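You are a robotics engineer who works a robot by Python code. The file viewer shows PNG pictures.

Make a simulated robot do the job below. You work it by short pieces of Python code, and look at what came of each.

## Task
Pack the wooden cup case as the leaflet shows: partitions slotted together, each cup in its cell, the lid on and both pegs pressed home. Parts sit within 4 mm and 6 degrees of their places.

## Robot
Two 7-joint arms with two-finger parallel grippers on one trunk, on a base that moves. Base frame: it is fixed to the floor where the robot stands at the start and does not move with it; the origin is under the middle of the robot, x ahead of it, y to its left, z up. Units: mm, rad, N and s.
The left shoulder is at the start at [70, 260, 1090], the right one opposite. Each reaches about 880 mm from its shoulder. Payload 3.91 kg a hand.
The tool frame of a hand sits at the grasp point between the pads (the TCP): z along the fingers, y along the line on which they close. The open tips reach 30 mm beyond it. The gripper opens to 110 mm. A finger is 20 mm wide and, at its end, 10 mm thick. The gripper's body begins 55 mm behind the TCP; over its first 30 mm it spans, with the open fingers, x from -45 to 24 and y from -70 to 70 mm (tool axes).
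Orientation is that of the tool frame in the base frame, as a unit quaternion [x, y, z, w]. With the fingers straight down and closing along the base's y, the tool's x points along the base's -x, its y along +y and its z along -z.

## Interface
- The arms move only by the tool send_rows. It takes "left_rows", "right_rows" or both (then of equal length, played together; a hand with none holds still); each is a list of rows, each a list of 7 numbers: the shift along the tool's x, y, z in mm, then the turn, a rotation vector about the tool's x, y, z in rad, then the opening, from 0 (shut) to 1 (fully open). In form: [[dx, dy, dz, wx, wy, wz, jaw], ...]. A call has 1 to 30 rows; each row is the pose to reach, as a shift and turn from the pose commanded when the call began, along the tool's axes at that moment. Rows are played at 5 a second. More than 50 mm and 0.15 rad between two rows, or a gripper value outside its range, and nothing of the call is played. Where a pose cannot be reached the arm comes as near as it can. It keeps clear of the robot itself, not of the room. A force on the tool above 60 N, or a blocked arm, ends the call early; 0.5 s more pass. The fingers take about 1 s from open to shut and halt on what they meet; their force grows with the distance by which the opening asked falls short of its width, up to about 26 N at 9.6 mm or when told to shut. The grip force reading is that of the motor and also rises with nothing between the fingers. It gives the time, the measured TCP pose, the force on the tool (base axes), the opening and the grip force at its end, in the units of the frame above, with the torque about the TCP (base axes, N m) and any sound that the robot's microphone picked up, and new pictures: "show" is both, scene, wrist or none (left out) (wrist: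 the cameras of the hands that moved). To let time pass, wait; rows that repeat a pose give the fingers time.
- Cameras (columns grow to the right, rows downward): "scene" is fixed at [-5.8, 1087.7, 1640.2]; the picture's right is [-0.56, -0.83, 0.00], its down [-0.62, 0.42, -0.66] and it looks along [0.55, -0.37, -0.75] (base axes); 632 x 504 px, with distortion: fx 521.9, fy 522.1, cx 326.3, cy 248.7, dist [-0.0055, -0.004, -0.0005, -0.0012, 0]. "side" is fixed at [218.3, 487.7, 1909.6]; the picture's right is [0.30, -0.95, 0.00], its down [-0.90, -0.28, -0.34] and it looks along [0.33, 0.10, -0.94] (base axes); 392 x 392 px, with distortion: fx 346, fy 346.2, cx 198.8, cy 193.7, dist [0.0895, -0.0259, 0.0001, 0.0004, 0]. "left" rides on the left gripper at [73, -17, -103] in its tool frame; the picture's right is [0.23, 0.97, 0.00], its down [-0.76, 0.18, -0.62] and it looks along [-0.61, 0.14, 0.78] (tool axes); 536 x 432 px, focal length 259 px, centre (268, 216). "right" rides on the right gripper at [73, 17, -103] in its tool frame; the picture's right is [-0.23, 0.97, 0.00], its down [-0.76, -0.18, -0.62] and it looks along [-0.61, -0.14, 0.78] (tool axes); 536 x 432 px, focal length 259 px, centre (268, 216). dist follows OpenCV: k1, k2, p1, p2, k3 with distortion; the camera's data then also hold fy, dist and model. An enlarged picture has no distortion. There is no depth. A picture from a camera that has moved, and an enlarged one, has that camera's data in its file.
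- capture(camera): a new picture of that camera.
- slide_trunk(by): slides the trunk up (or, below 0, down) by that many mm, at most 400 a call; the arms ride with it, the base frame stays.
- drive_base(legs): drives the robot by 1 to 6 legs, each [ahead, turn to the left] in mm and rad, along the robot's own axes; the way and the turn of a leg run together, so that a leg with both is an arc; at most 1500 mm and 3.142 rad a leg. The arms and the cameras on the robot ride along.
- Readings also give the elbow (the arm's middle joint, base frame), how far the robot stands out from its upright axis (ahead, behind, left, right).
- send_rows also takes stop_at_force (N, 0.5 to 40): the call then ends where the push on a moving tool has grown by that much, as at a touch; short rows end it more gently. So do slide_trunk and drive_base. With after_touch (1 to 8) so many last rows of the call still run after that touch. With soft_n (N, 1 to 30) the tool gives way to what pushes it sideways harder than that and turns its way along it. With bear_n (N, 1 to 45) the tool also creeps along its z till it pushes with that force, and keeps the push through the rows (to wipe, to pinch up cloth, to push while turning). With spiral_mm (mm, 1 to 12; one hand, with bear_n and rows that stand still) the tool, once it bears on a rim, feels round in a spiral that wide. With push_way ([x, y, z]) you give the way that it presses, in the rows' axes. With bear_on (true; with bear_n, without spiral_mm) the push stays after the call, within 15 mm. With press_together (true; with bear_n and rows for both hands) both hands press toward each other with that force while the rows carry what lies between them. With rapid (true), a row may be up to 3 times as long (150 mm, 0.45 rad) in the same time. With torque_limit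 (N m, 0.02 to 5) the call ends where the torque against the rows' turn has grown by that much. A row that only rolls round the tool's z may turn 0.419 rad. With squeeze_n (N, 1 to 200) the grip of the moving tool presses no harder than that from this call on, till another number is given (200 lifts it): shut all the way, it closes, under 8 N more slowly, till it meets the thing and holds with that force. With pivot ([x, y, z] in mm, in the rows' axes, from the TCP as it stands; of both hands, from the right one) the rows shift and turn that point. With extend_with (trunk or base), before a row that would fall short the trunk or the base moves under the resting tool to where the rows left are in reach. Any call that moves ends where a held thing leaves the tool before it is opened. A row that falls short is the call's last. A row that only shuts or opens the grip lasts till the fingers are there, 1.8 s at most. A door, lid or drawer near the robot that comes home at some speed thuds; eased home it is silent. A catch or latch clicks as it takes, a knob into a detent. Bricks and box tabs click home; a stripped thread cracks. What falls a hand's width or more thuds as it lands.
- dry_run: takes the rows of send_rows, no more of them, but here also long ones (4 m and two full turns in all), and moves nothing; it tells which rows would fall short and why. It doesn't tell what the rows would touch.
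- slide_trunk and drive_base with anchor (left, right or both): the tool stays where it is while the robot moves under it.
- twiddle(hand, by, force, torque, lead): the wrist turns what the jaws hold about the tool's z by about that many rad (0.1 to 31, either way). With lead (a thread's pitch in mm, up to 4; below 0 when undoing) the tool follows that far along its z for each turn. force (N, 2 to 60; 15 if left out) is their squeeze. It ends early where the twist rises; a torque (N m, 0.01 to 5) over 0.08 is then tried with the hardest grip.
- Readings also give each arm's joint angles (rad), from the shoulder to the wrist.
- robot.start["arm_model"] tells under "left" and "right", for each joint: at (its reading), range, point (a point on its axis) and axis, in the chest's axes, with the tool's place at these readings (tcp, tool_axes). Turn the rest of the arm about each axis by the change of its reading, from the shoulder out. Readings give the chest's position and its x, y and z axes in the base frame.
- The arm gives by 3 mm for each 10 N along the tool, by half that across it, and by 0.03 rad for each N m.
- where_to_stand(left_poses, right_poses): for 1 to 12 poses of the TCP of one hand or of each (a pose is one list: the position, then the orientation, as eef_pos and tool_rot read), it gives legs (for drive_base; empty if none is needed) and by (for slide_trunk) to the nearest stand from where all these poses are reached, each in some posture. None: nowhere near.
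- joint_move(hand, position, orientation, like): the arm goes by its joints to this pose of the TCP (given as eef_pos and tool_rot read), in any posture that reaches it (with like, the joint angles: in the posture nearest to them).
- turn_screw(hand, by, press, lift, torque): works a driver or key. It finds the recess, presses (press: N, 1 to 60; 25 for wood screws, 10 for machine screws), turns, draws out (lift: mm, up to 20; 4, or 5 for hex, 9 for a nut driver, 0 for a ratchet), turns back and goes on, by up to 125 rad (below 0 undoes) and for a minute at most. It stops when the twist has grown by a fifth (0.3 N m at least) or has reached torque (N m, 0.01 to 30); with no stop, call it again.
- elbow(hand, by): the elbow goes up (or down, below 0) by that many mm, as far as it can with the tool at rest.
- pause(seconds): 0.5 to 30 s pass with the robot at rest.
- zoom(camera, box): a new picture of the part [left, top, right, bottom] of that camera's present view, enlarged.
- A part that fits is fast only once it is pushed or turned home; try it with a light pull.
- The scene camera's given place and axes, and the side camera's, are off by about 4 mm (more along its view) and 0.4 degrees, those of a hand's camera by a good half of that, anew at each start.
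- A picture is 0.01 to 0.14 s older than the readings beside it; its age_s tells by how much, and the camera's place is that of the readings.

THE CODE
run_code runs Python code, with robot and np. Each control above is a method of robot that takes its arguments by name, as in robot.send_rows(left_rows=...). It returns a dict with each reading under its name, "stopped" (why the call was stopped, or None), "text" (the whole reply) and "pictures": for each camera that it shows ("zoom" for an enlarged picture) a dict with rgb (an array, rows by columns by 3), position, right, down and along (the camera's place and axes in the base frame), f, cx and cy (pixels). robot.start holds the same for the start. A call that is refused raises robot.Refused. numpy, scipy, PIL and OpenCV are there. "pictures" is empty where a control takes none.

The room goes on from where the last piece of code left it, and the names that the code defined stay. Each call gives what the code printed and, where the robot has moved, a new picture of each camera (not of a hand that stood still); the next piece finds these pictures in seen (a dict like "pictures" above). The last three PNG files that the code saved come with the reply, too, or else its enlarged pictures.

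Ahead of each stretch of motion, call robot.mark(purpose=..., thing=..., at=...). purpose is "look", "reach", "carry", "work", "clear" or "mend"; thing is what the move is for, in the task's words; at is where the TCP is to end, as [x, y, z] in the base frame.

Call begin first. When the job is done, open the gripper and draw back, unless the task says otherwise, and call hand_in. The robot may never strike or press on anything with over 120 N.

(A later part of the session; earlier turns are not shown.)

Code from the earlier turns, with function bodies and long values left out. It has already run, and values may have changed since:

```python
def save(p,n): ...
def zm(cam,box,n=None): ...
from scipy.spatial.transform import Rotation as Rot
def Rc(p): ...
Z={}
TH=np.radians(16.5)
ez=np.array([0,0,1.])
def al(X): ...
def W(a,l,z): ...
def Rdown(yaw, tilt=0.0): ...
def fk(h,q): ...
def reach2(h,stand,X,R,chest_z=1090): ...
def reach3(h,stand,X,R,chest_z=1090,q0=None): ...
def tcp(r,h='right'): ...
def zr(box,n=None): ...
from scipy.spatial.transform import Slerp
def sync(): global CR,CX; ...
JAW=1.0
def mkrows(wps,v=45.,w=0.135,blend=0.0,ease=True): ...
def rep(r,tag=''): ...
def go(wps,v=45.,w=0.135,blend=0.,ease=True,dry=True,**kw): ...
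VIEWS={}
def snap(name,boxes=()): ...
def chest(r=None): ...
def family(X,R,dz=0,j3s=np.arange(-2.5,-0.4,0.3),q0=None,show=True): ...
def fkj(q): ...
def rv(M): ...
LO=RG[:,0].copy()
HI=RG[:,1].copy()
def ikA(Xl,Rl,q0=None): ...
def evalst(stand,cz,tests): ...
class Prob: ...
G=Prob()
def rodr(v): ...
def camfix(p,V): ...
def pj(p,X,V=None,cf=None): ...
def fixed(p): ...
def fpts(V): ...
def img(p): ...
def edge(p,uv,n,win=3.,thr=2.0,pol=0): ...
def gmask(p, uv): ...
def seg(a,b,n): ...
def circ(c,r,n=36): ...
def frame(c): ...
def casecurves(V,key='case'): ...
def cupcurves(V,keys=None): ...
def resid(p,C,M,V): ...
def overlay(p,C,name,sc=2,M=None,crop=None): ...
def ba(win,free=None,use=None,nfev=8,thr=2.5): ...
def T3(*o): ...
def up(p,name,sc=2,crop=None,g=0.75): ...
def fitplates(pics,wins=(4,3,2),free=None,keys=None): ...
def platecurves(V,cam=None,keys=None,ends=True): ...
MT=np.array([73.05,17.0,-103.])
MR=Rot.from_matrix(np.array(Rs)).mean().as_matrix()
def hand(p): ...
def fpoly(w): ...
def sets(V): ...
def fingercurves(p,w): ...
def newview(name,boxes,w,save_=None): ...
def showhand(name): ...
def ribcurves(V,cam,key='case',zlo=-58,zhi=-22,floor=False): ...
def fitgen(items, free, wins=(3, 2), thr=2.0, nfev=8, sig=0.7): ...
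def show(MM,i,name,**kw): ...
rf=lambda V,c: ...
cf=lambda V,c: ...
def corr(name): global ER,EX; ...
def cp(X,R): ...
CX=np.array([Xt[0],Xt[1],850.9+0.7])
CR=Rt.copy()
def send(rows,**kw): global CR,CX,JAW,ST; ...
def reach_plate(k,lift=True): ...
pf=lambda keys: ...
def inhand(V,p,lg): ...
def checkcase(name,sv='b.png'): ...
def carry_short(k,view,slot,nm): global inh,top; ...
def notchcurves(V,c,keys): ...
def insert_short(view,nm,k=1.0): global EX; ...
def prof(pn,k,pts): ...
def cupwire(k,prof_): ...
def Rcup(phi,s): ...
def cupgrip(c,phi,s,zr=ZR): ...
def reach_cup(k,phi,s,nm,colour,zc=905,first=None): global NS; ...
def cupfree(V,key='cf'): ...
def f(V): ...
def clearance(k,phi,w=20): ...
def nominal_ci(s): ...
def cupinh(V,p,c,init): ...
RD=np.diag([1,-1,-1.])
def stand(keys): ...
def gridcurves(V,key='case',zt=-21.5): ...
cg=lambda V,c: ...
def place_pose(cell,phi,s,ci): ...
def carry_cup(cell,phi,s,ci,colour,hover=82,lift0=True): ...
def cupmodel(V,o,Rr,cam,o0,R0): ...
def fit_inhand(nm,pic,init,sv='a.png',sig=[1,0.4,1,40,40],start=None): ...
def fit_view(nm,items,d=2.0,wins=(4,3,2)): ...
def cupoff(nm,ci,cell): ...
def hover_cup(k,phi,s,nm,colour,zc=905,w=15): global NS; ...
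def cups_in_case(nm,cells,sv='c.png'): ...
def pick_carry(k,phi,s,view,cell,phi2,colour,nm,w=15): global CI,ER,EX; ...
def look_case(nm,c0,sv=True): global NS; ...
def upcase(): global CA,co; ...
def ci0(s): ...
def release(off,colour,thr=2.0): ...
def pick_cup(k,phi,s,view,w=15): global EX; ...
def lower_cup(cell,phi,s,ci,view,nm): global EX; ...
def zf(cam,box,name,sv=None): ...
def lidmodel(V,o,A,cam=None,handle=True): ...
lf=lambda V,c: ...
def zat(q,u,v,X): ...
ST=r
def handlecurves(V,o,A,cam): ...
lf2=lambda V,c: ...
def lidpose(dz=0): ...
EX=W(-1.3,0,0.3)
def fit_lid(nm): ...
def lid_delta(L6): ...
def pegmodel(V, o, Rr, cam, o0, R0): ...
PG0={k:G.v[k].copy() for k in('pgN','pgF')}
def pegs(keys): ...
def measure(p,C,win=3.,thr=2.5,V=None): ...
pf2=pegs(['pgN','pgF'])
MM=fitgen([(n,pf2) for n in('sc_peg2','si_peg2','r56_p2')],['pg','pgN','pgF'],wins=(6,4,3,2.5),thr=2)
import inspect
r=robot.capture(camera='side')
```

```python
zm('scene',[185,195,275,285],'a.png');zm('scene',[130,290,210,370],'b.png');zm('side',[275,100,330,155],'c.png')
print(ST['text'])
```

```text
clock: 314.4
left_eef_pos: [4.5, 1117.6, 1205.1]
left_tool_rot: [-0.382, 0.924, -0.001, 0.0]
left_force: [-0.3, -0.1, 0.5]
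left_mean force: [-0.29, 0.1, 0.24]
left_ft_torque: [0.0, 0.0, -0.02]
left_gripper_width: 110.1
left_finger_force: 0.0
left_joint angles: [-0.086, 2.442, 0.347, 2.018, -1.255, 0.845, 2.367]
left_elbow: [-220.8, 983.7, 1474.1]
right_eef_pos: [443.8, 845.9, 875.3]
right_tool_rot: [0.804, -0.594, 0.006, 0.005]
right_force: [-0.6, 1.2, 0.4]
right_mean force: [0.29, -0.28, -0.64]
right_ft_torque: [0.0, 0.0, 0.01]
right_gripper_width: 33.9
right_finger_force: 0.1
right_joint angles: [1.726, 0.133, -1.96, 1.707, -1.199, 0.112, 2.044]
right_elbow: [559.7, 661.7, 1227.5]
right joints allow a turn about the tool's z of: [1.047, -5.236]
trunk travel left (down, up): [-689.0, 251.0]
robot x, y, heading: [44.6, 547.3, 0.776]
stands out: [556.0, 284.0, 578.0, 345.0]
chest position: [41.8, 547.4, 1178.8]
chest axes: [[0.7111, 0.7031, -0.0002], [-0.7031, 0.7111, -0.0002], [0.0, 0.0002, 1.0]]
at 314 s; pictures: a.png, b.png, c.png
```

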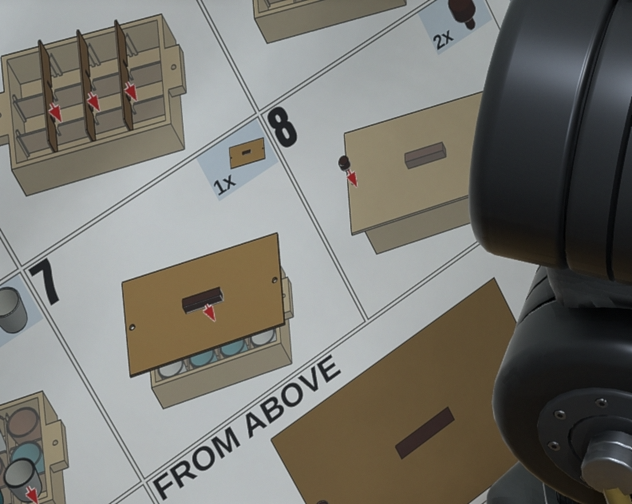

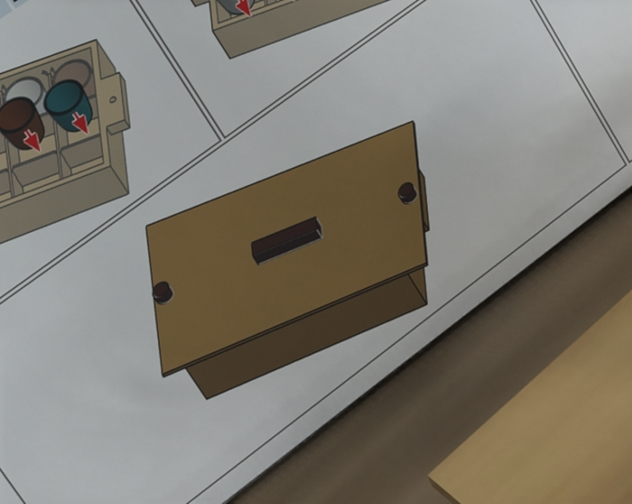

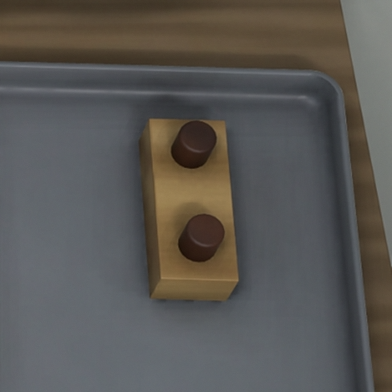

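```python
zm('scene',[268,315,318,360],'a.png');zm('right',[190,120,350,250],'b.png');zm('left',[130,110,290,260],'c.png')
```

```text
at 314 s; pictures: a.png, b.png, c.png
```

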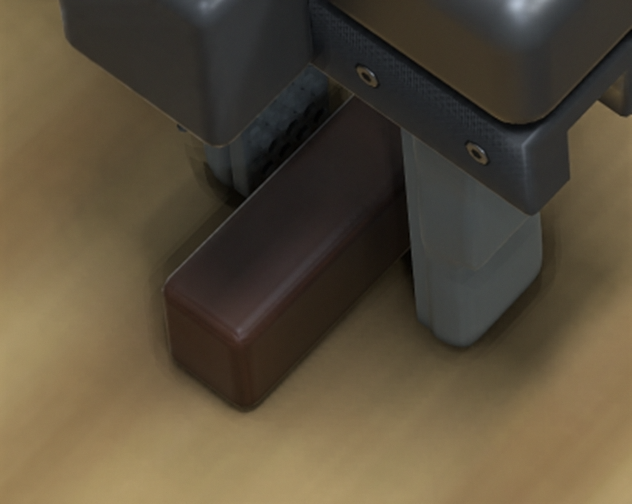

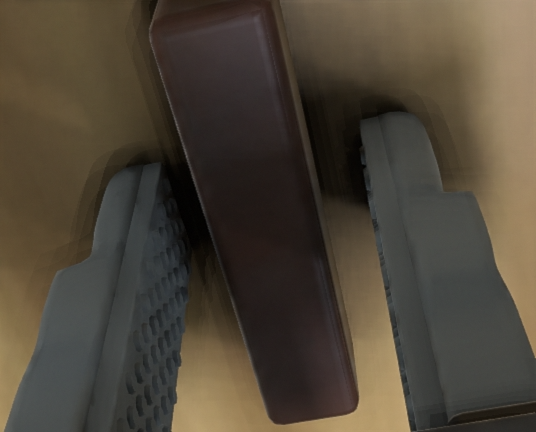

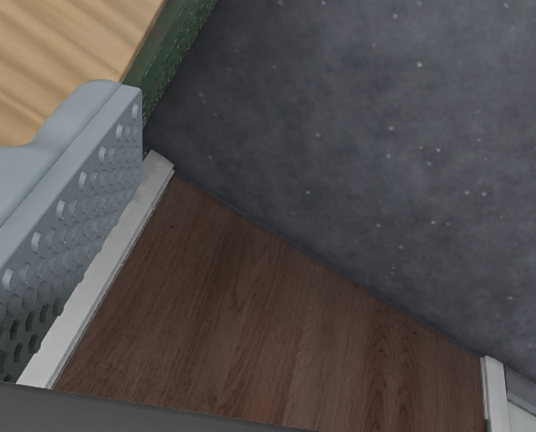

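```python
TILT=-0.42
def fwd(R):
    d=R[:,2].copy();d[2]=0;return d/np.linalg.norm(d)
Rg=Rdown(TH-np.pi-0.42,TILT)
pg=np.r_[G.v['pgN'],818.5];Xg=pg-8*fwd(Rg)
print(al(Xg),al(fwd(Rg)),al(Rg[:,0]),al(Rg[:,1]))
X0=CX.copy();R0=CR.copy()
Rm=Slerp([0,1],Rot.from_matrix(np.array([R0,Rg])))
wps=[(X0+45*ez,R0,34,25),(X0*0.85+Xg*0.15+ez*(940-(X0[2]*.85+Xg[2]*.15)),Rm(0.15).as_matrix(),38),(X0*0.12+Xg*0.88+ez*(900-(X0[2]*.12+Xg[2]*.88)),Rm(0.92).as_matrix(),44),(Xg+26*ez,Rg,44,30)]
rows,ps=mkrows(wps,45.,0.135,0.7)
print(len(rows));print(robot.dry_run(right_rows=rows)['text'])
for X,R in ps: print(al(X))
```

```text
[988.28  34.46 818.5 ] [ 0.91 -0.41  0.  ] [ 0.83 -0.37  0.41] [-0.41 -0.91  0.  ]
21
every row is in reach
[665.43 682.14 883.77]
[665.86 681.26 906.31]
[675.49 661.96 923.02]
[694.51 623.8  931.81]
[714.16 584.37 937.74]
[734.   544.58 936.58]
[753.88 504.68 933.21]
[773.77 464.78 929.83]
[793.66 424.89 926.46]
[813.55 384.99 923.08]
[833.44 345.09 919.7 ]
[853.33 305.19 916.33]
[873.21 265.29 912.95]
[893.1  225.39 909.58]
[912.99 185.5  906.2 ]
[932.88 145.6  902.83]
[950.28 110.68 895.83]
[962.56  86.05 881.34]
[973.76  63.58 865.29]
[984.1   42.84 850.49]
[988.28  34.46 844.5 ]
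at 314 s; pictures: scene, side
```

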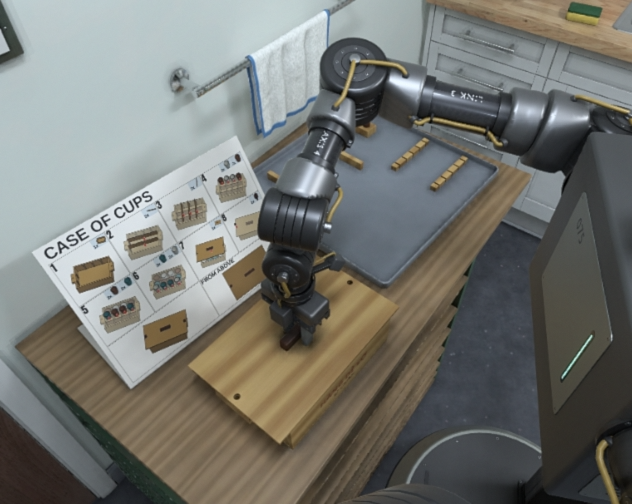

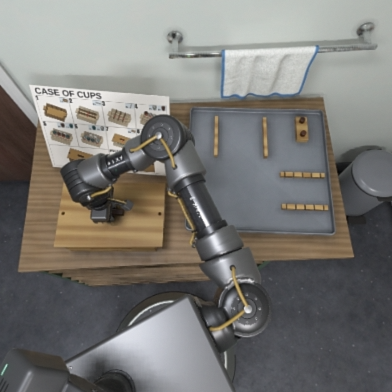

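```python
robot.mark(purpose='reach',thing='first peg',at=[float(x) for x in Xg])
r=go(wps,45.,0.135,0.7)
snap('p1');p=VIEWS['p1'];save(p,'a.png')
print(pj(p,np.array([np.r_[G.v['pgN'],800],np.r_[G.v['pgF'],800]])))
```

```text
t 319.5  alz [988.63  37.04 844.2 ] err [ 0.35  2.58 -0.3 ] mrad [-5.75  2.18 -2.29] F [-0.24  0.59  0.4 ] Tq [0.0, -0.01, 0.01] w 43.8 0.1 q [ 1.63  1.26 -2.12  1.01 -0.84 -0.02 -0.81]
cam in tool [  73.82   17.39 -104.25] in cmd [  73.     14.18 -104.41]
[[277.46 179.88]
 [228.04 108.18]]
at 319 s; pictures: scene, right, side, a.png
```

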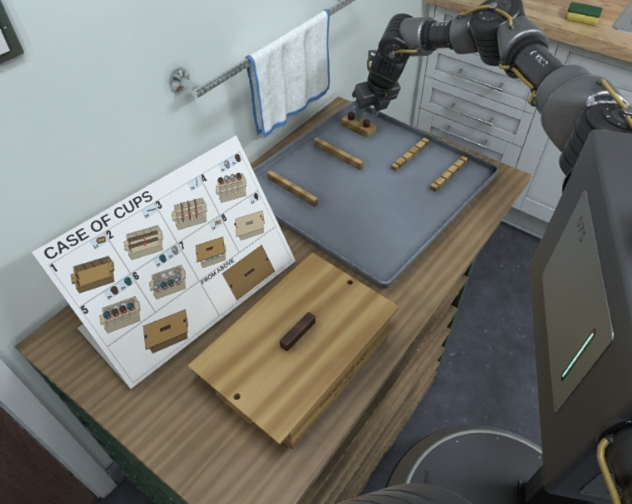

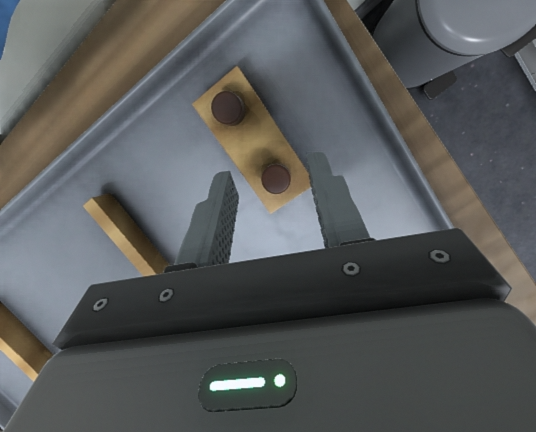

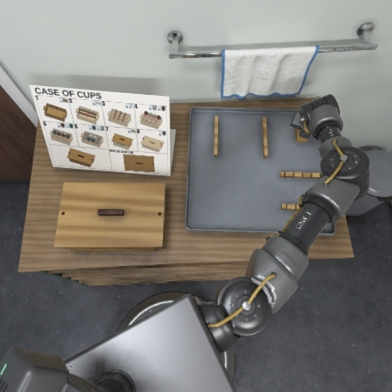

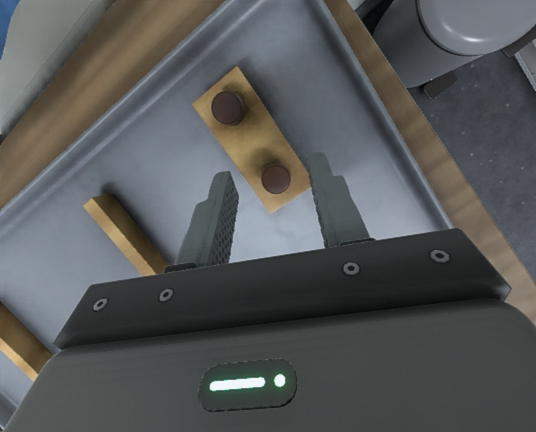

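```python
ns=newview('p1',[[185,60,335,220]],44)
MM=fit_view('p1',[(ns[0],pegs(['pgN','pgF']))]);show(MM,0,'a.png');X,R=showhand('p1');print(G.sd['v_p1'])
zf('scene',[185,245,405,455],'sc_p1');zf('side',[50,160,174,270],'si_p1')
def flid(V,c):
    d=V['l6'];o,A=frame(d[:4]);A=A@rodr(A[0]*d[4]*1e-3+A[1]*d[5]*1e-3).T
    return lidmodel(V,o,A)
v=G.v['l6'].copy();G.add('l6',v,[3,3,3,15,15,15])
MM=fitgen([('sc_p1',flid),('si_p1',flid)],['l6'],wins=(3,2,1.5),sig=0.4);print(v,G.v['l6'],G.sd['l6']);show(MM,0,'b.png')
zm('scene',[335,85,395,145],'c.png')
```

```text
cam in tool [  73.82   17.39 -104.25] in cmd [  73.     14.18 -104.41]
score 74 p1 hand [987.82  35.96 846.07] fit-read [-0.81 -1.08  1.87] fit-cmd [-0.46  1.5   1.57] rot fit-read [-0.69  0.22  1.24] fit-cmd [-6.45  2.4  -1.05]
[0.3  0.29 0.2  1.63 1.59 1.01]
sc_p1:172/0.07 si_p1:172/0.17
[665.9  683.7  843.14   9.97   1.41   1.56] [665.89 683.71 843.18   9.96   1.16   1.1 ] [0.04 0.04 0.08 0.29 0.48 0.68]
at 319 s; pictures: a.png, b.png, c.png
```

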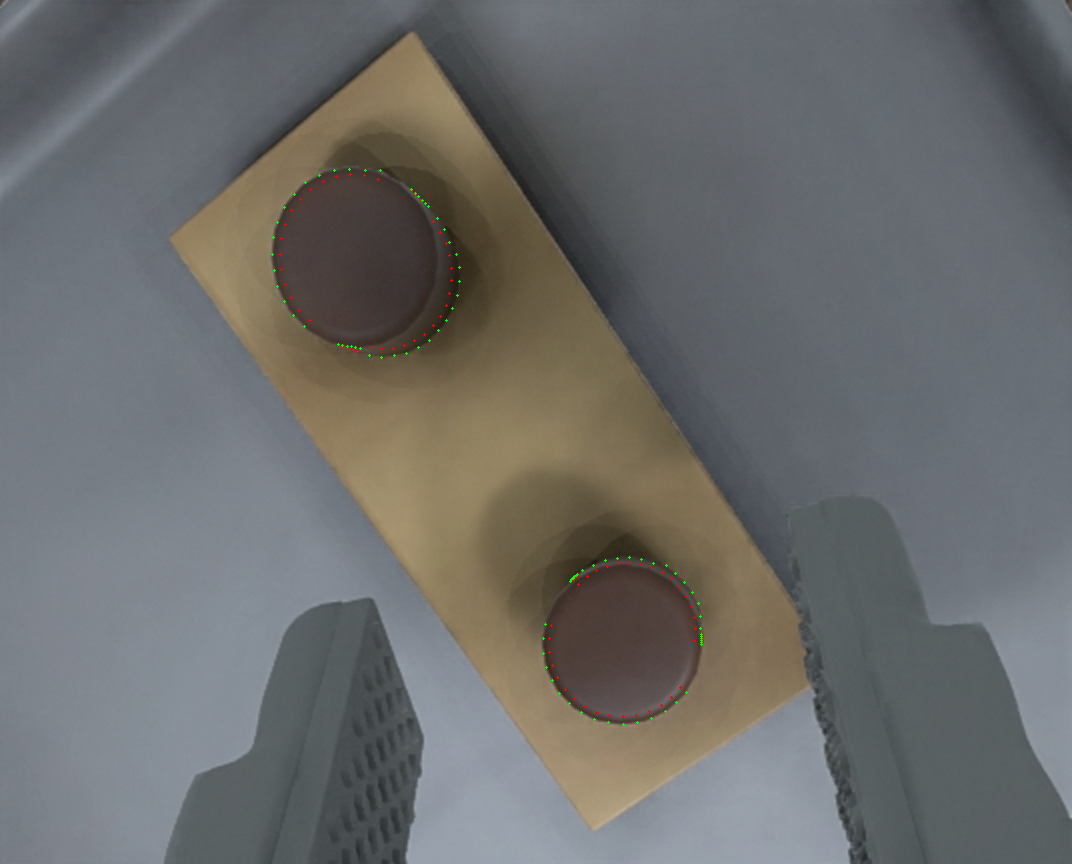

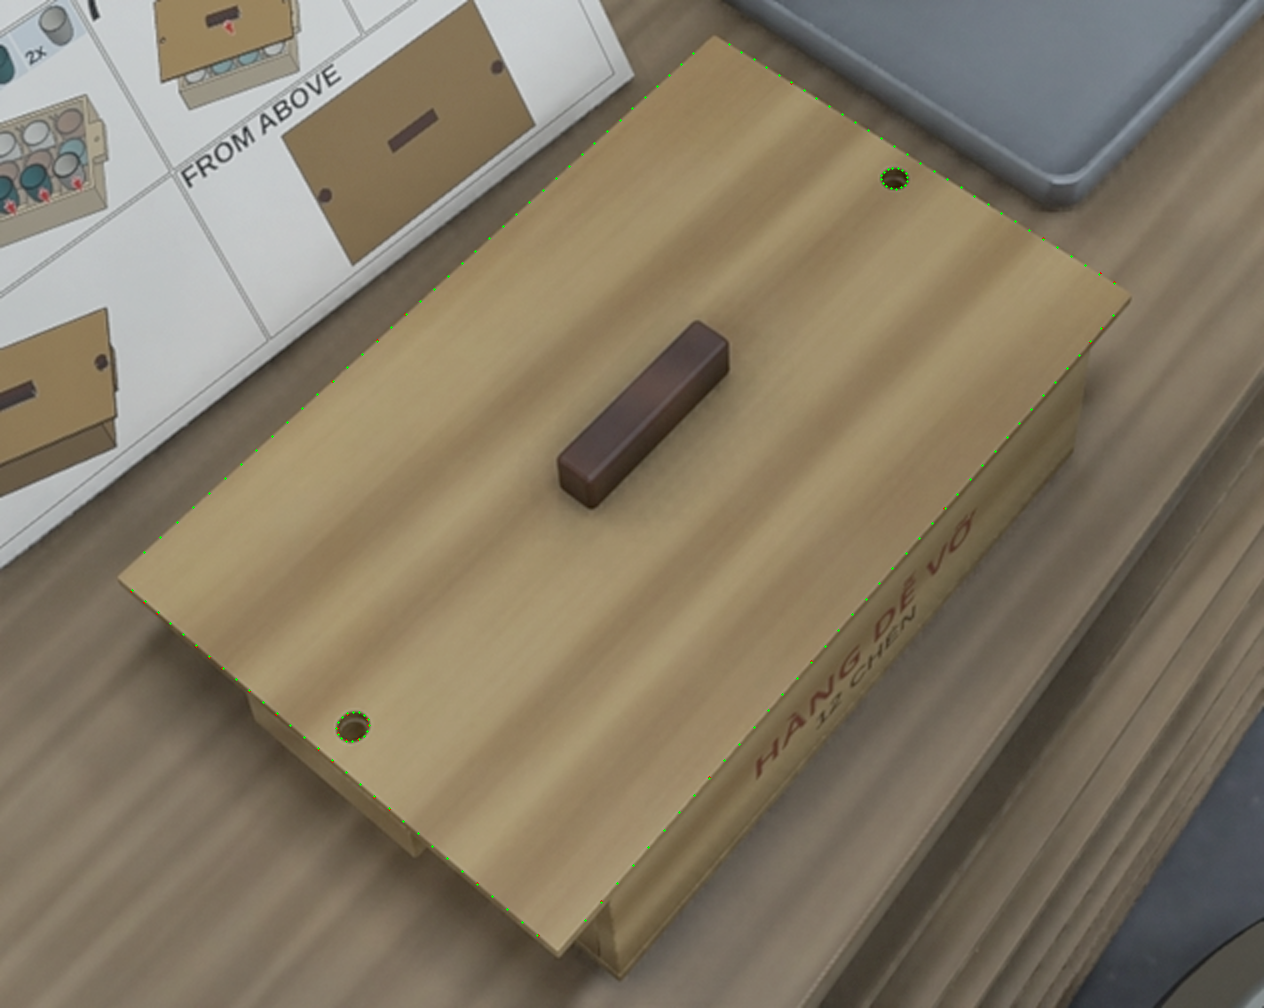

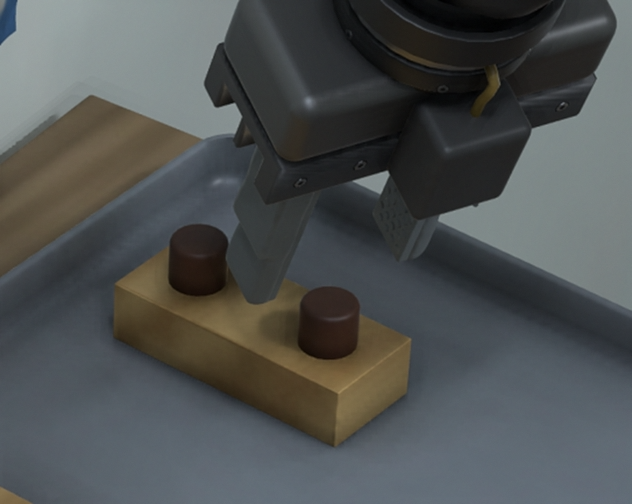

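```python
corr('p1');EX[2]=0.7
Xc,Rc_=cp(Xg,Rg)
r=go([(Xc,Rc_,34)],v=14,stop_at_force=5)
if not r['stopped']:
    ns=newview('p2',[[185,50,345,210]],34)
    MM=fit_view('p2',[(ns[0],pegs(['pgN','pgF']))]);show(MM,0,'a.png');X,R=showhand('p2')
    print('peg top in tool',R.T@(np.r_[G.v['pgN'],800.8]-X))
    zm('scene',[335,95,385,145],'c.png')
```

```text
t 321.4  alz [986.91  31.92 818.7 ] err [-1.83 -1.04  0.9 ] mrad [-1.56  2.75 -5.18] F [0.62 0.34 0.6 ] Tq [0.0, -0.03, -0.01] w 33.9 0.0 q [ 1.54  1.25 -2.12  0.98 -0.76  0.01 -0.79]
cam in tool [  72.69   14.72 -104.13] in cmd [  72.05   16.22 -105.41]
score 73 p2 hand [986.11  33.34 819.48] fit-read [-0.8   1.42  0.78] fit-cmd [-2.64  0.38  1.68] rot fit-read [-0.28 -0.3   1.89] fit-cmd [-1.84  2.45 -3.29]
peg top in tool [ 1.12 -1.85 20.94]
at 321 s; pictures: scene, right, side, a.png, c.png
```

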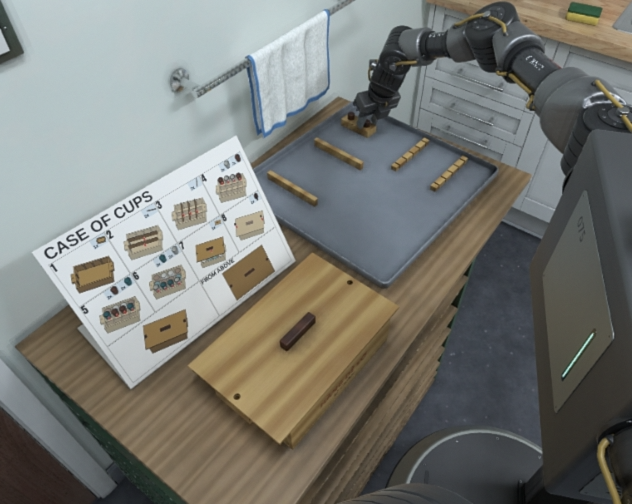

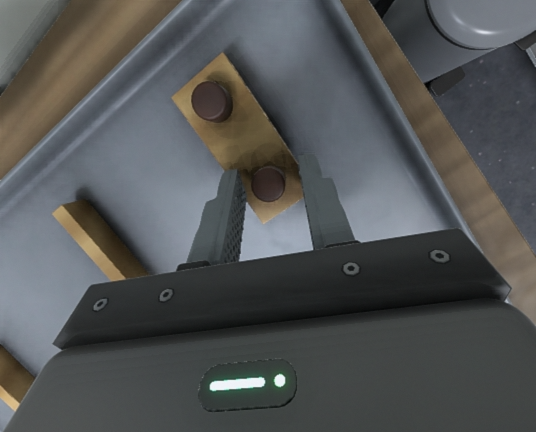

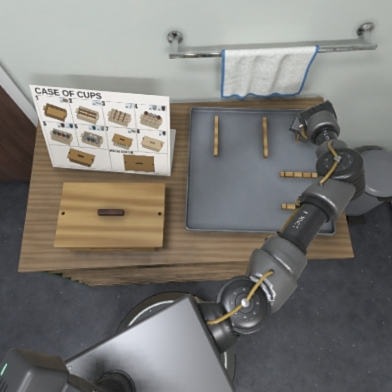

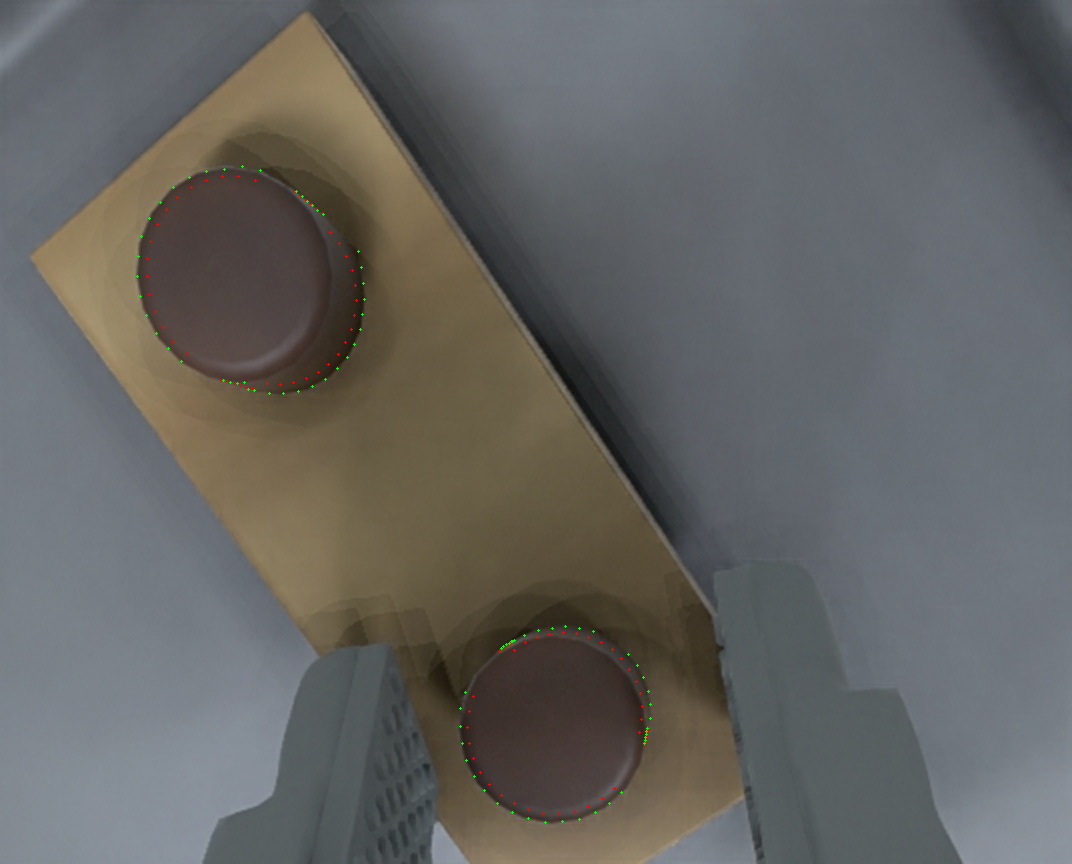

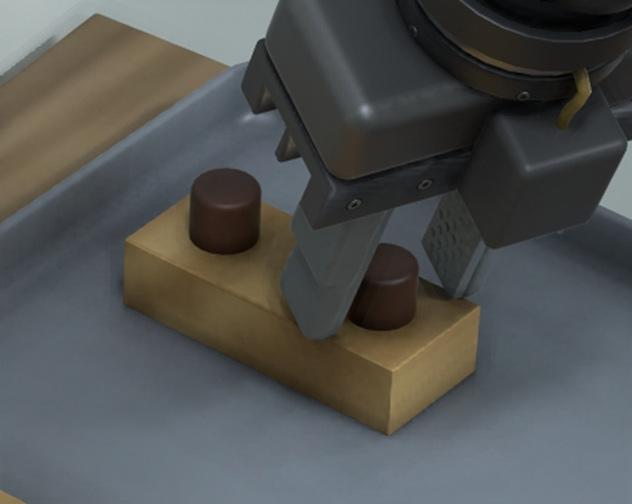

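```python
d=-1.8*CR[:,1]+1.3*fwd(CR)-0.7*ez
dl=CR.T@d
rows=[[*map(float,dl*k),0,0,0,j/110.] for k,j in[(0.6,30),(1,26),(1,22),(1,10),(1,0),(1,0)]]
r=send(rows,squeeze_n=200)
ns=newview('p3',[[185,50,345,210]],20)
MM=fit_view('p3',[(ns[0],pegs(['pgF']))]);show(MM,0,'a.png');X,R=showhand('p3')
print('peg top in tool',R.T@(np.r_[G.v['pgN'],800.8]-X))
zm('scene',[335,95,385,145],'c.png')
```

```text
t 323.1  alz [988.93  36.64 817.5 ] err [-1.74  2.54  0.39] mrad [-6.98  0.58 -4.02] F [-0.28 -0.23  2.  ] Tq [-0.02, -0.03, -0.01] w 18.5 24.5 q [ 1.53  1.23 -2.12  0.97 -0.76  0.02 -0.79]
cam in tool [  74.76   16.86 -103.79] in cmd [  72.26   14.52 -105.5 ]
score 36 p3 hand [988.48  35.56 818.65] fit-read [-0.45 -1.07  1.15] fit-cmd [-2.19  1.47  1.54] rot fit-read [ 1.72  0.92 -1.79] fit-cmd [-5.26  1.5  -5.81]
peg top in tool [ 0.27  1.08 19.67]
at 323 s; pictures: scene, right, side, a.png, c.png
```

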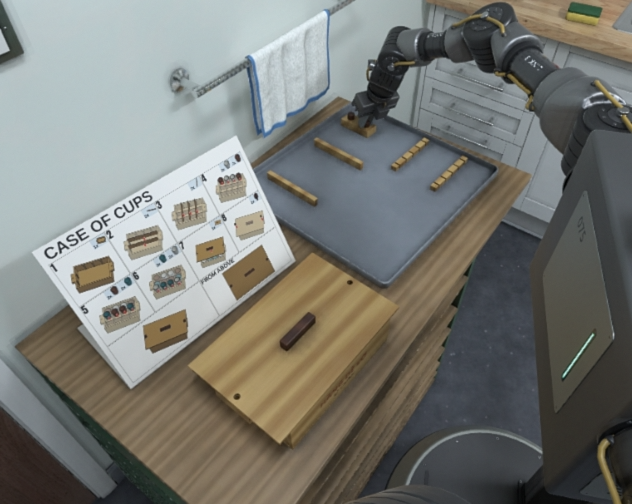

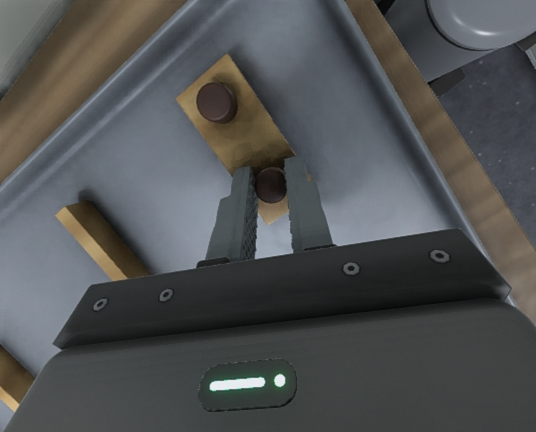

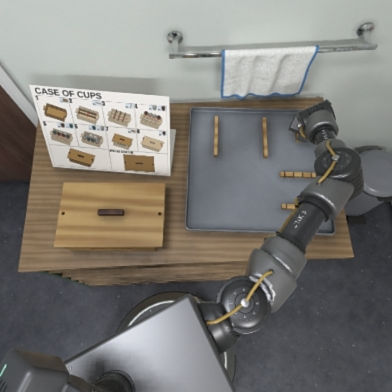

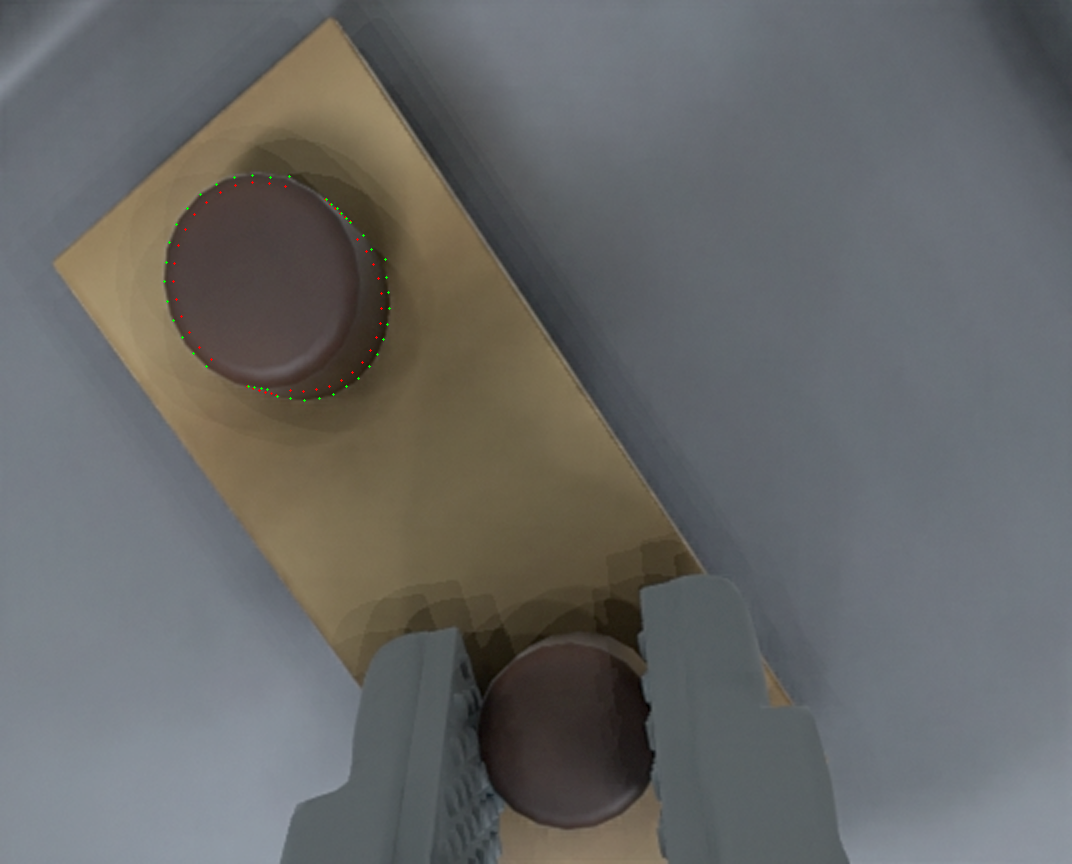

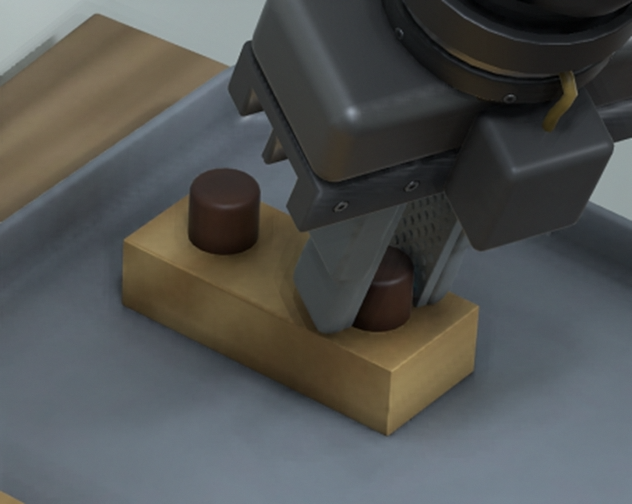

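```python
co,CA=frame(G.v['case']);HR=co-152.4*CA[1];HL=co+152.4*CA[1];print(al(HR),al(HL))
robot.mark(purpose='carry',thing='first peg',at=[float(HR[0]),float(HR[1]),876.])
RPICK=hand(VIEWS['p3'])[1]
r=go([(CX+34*ez,CR,None)],v=9,blend=0.8)
zf('scene',[335,85,385,135],'sc_p4','c.png')
ns=newview('p4',[[185,50,345,210]],20);save(Z[ns[0]],'a.png')
```

```text
[667.81 531.57 836.9 ] [665.43 836.36 836.9 ]
t 324.7  alz [991.31  35.52 853.6 ] err [0.64 1.42 2.49] mrad [-6.98  0.58 -4.02] F [-0.6   0.07 -0.1 ] Tq [-0.02, -0.03, 0.02] w 18.5 24.2 q [ 1.64  1.27 -2.1   1.   -0.86 -0.02 -0.83]
cam in tool [  73.76   18.01 -102.16] in cmd [  74.52   15.72 -104.73]
at 325 s; pictures: scene, right, side, c.png, a.png
```

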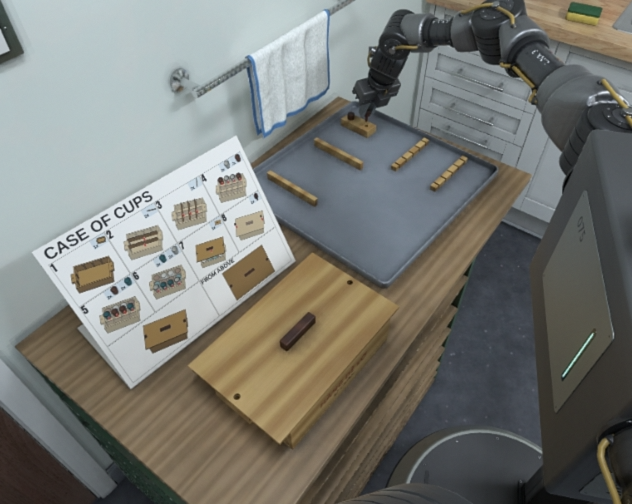

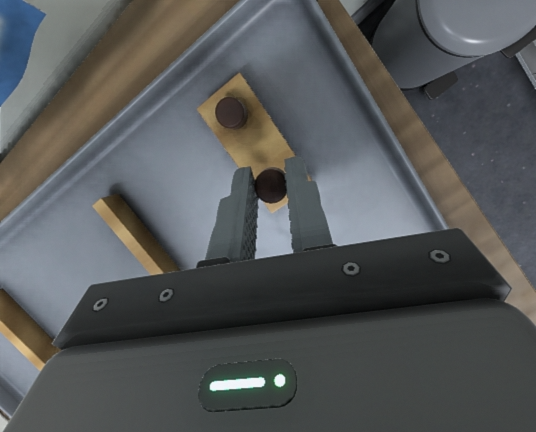

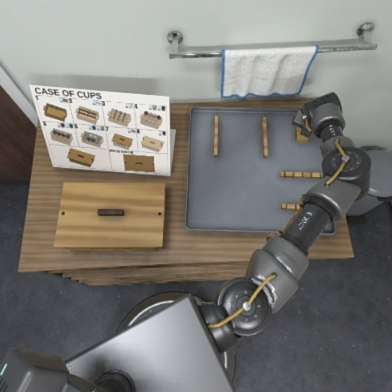

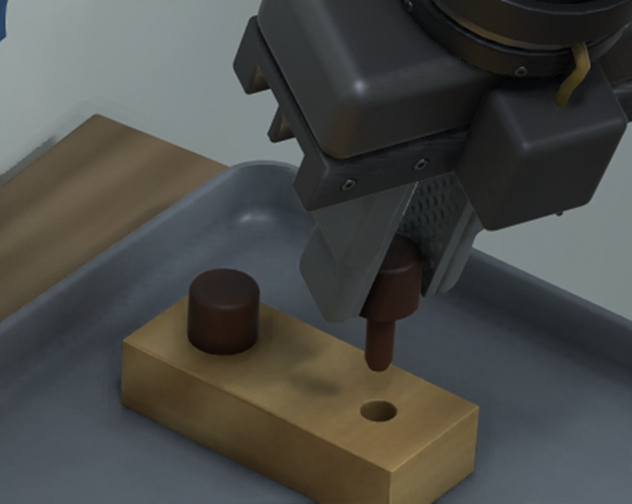

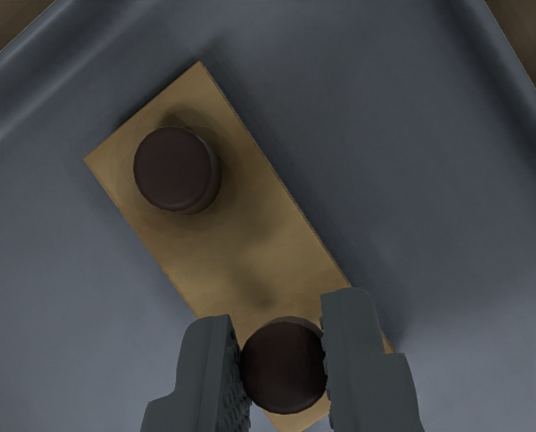

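```python
def pegpose(V,view,key='hp'):
    p=VIEWS[view];d=V.get('v_'+view,np.zeros(6));R=Rc(p);o=np.array(p['position'])+R.T@d[:3];R=rodr(d[3:]*1e-3)@R
    Rh=R.T@MR;Xh=o-Rh@MT;h=V[key]
    Rp=Rh@Rot.from_euler('y',TILT+h[3]*1e-3).as_matrix()@Rot.from_euler('x',h[4]*1e-3).as_matrix()
    return Xh+Rh@h[:3],Rp
def shank(V,o,Rr,cam,o0,R0,z0=21,z1=None):
    rs,Ls,ch,rt=V['sh'];hh=15.6;C={}
    cc=Rr.T@(cam-o);t2=np.arctan2(cc[1],cc[0]);c=R0.T@(cam-o0);th=np.arctan2(c[1],c[0])
    for s in(1,-1):
        z=np.linspace(z0+2,hh+15 if z1 is None else z1,10);t=t2+s*np.pi/2
        C['k%d'%s]=(np.stack([rs*np.cos(t)+0*z,rs*np.sin(t)+0*z,z],1)@Rr.T+o,0.)
    if z1 is None:
        t=np.linspace(th-1.0,th+1.0,7);C['tip']=(np.stack([rt*np.cos(t),rt*np.sin(t),hh+Ls+0*t],1)@Rr.T+o,0.)
    return C
def heldpeg(view,kind,key='hp',**kw):
    o0,R0=pegpose(G.v,view,key)
    def f(V,c):
        o,Rp=pegpose(V,view,key)
        if kind=='hand':
            r,_,_,fl=V['pg'];xd=Rp[:,0]
            def arc(t0,t1,z,n):
                t=np.linspace(t0,t1,n);return np.stack([(r-fl)*np.cos(t),(r-fl)*np.sin(t),z+0*t],1)@Rp.T+o
            return {'back':(arc(np.pi-0.95,np.pi+0.95,fl,16),-fl),'frontb':(arc(-0.75,0.6,15.6-fl,12),-fl)}
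        C=shank(V,o,Rp,c,o0,R0,**kw)
        if kind=='all':
            C.update({k:v for k,v in pegmodel(V,o,Rp,c,o0,R0).items() if k=='bot'})
        return C
    return f
G.add('hp',[0.3,0,19.7,0,0],[1.5,1.0,1.5,30,10]);G.add('sh',[4,19,3,2.7],[.3,3,.1,.3])
MM=fit_view('p4',[('p4_0',pegs(['pgF']))]);showhand('p4')
overlay(Z['p4_0'],heldpeg('p4','hand')(G.v,camfix(Z['p4_0'],G.v)[0]),'a.png')
overlay(Z['sc_p4'],heldpeg('p4','all')(G.v,camfix(Z['sc_p4'],G.v)[0]),'b.png')
```

```text
score 32 p4 hand [989.46  34.49 854.08] fit-read [-1.85 -1.02  0.48] fit-cmd [-1.21  0.4   2.97] rot fit-read [ 1.11  2.17 -0.11] fit-cmd [-5.87  2.75 -4.12]
at 325 s; pictures: a.png, b.png
```

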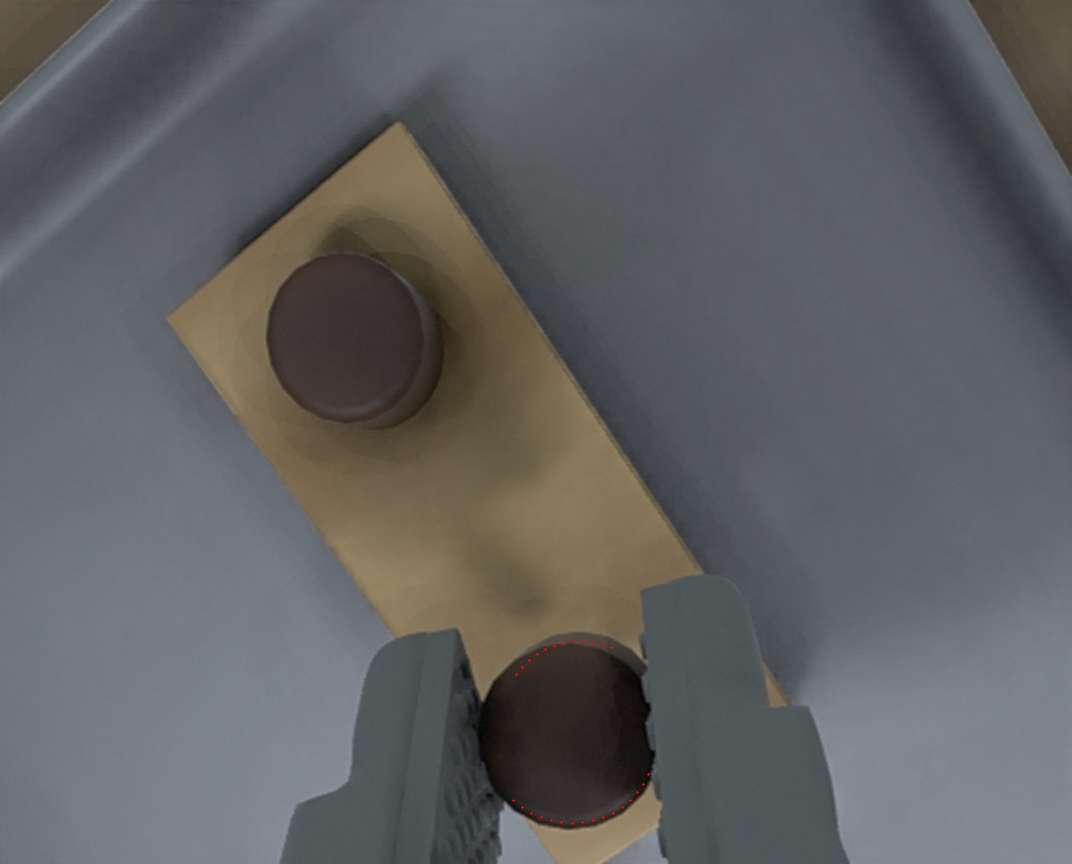

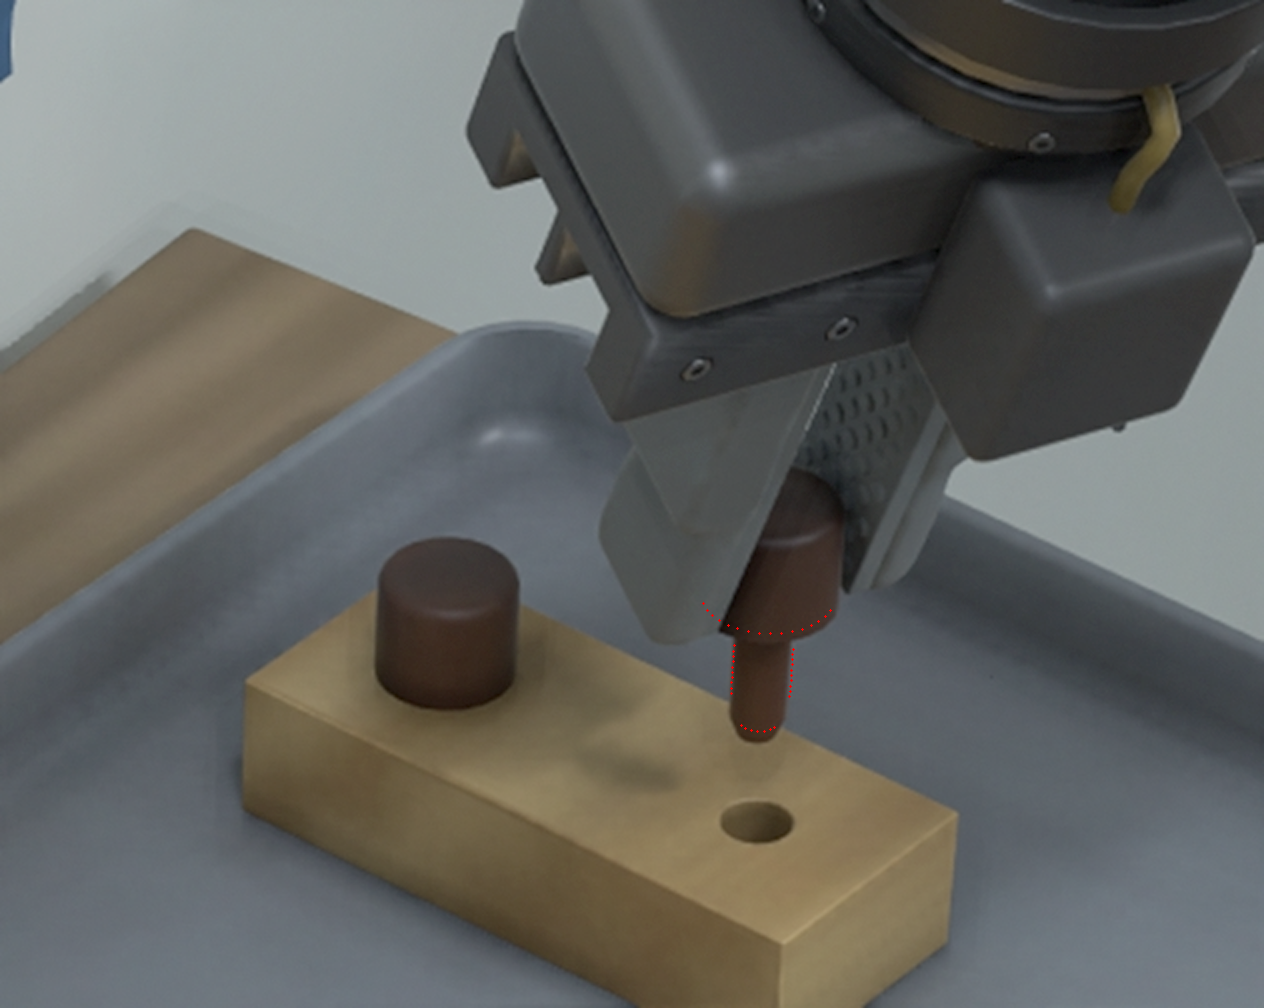

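```python
G.v['sh'][1]=20
def fb(V,c):
    C=heldpeg('p4','all')(V,c);k='bot';C[k]=(C[k][0][4:],C[k][1]);return C
MM=fitgen([('p4_0',heldpeg('p4','hand')),('p4_0',pegs(['pgF'])),('sc_p4',heldpeg('p4','all')),('sc_p4',lambda V,c:{k:v for k,v in pegs(['pgF'])(V,c).items()})],['hp','sh','v_p4'],wins=(4,3,2),sig=0.7)
print(G.v['hp'],G.sd['hp'],G.v['sh'],G.sd['sh']);showhand('p4');show(MM,0,'a.png');show(MM,2,'b.png')
o,Rp=pegpose(G.v,'p4');print(al(o),al(Rp[:,2])*1e3)
print(LO,HI)
```

```text
p4_0:26/0.16 p4_0:43/0.34 sc_p4:40/0.12 sc_p4:44/1.13
[  0.32  -0.21  20.35 -10.59   3.39] [0.21 0.1  0.27 7.17 4.78] [ 3.77 20.24  3.    2.67] [0.04 0.29 0.1  0.28]
p4 hand [989.42  34.46 854.18] fit-read [-1.89 -1.05  0.58] fit-cmd [-1.25  0.37  3.06] rot fit-read [ 1.26  2.01 -0.04] fit-cmd [-5.72  2.59 -4.05]
[997.34  31.14 835.72] [  -8.46    8.17 -999.93]
[-1.15 -0.4  -2.57  0.25 -1.47 -2.01 -3.  ] [2.97 1.55 2.57 2.51 1.47 2.01 3.  ]
at 325 s; pictures: a.png, b.png
```

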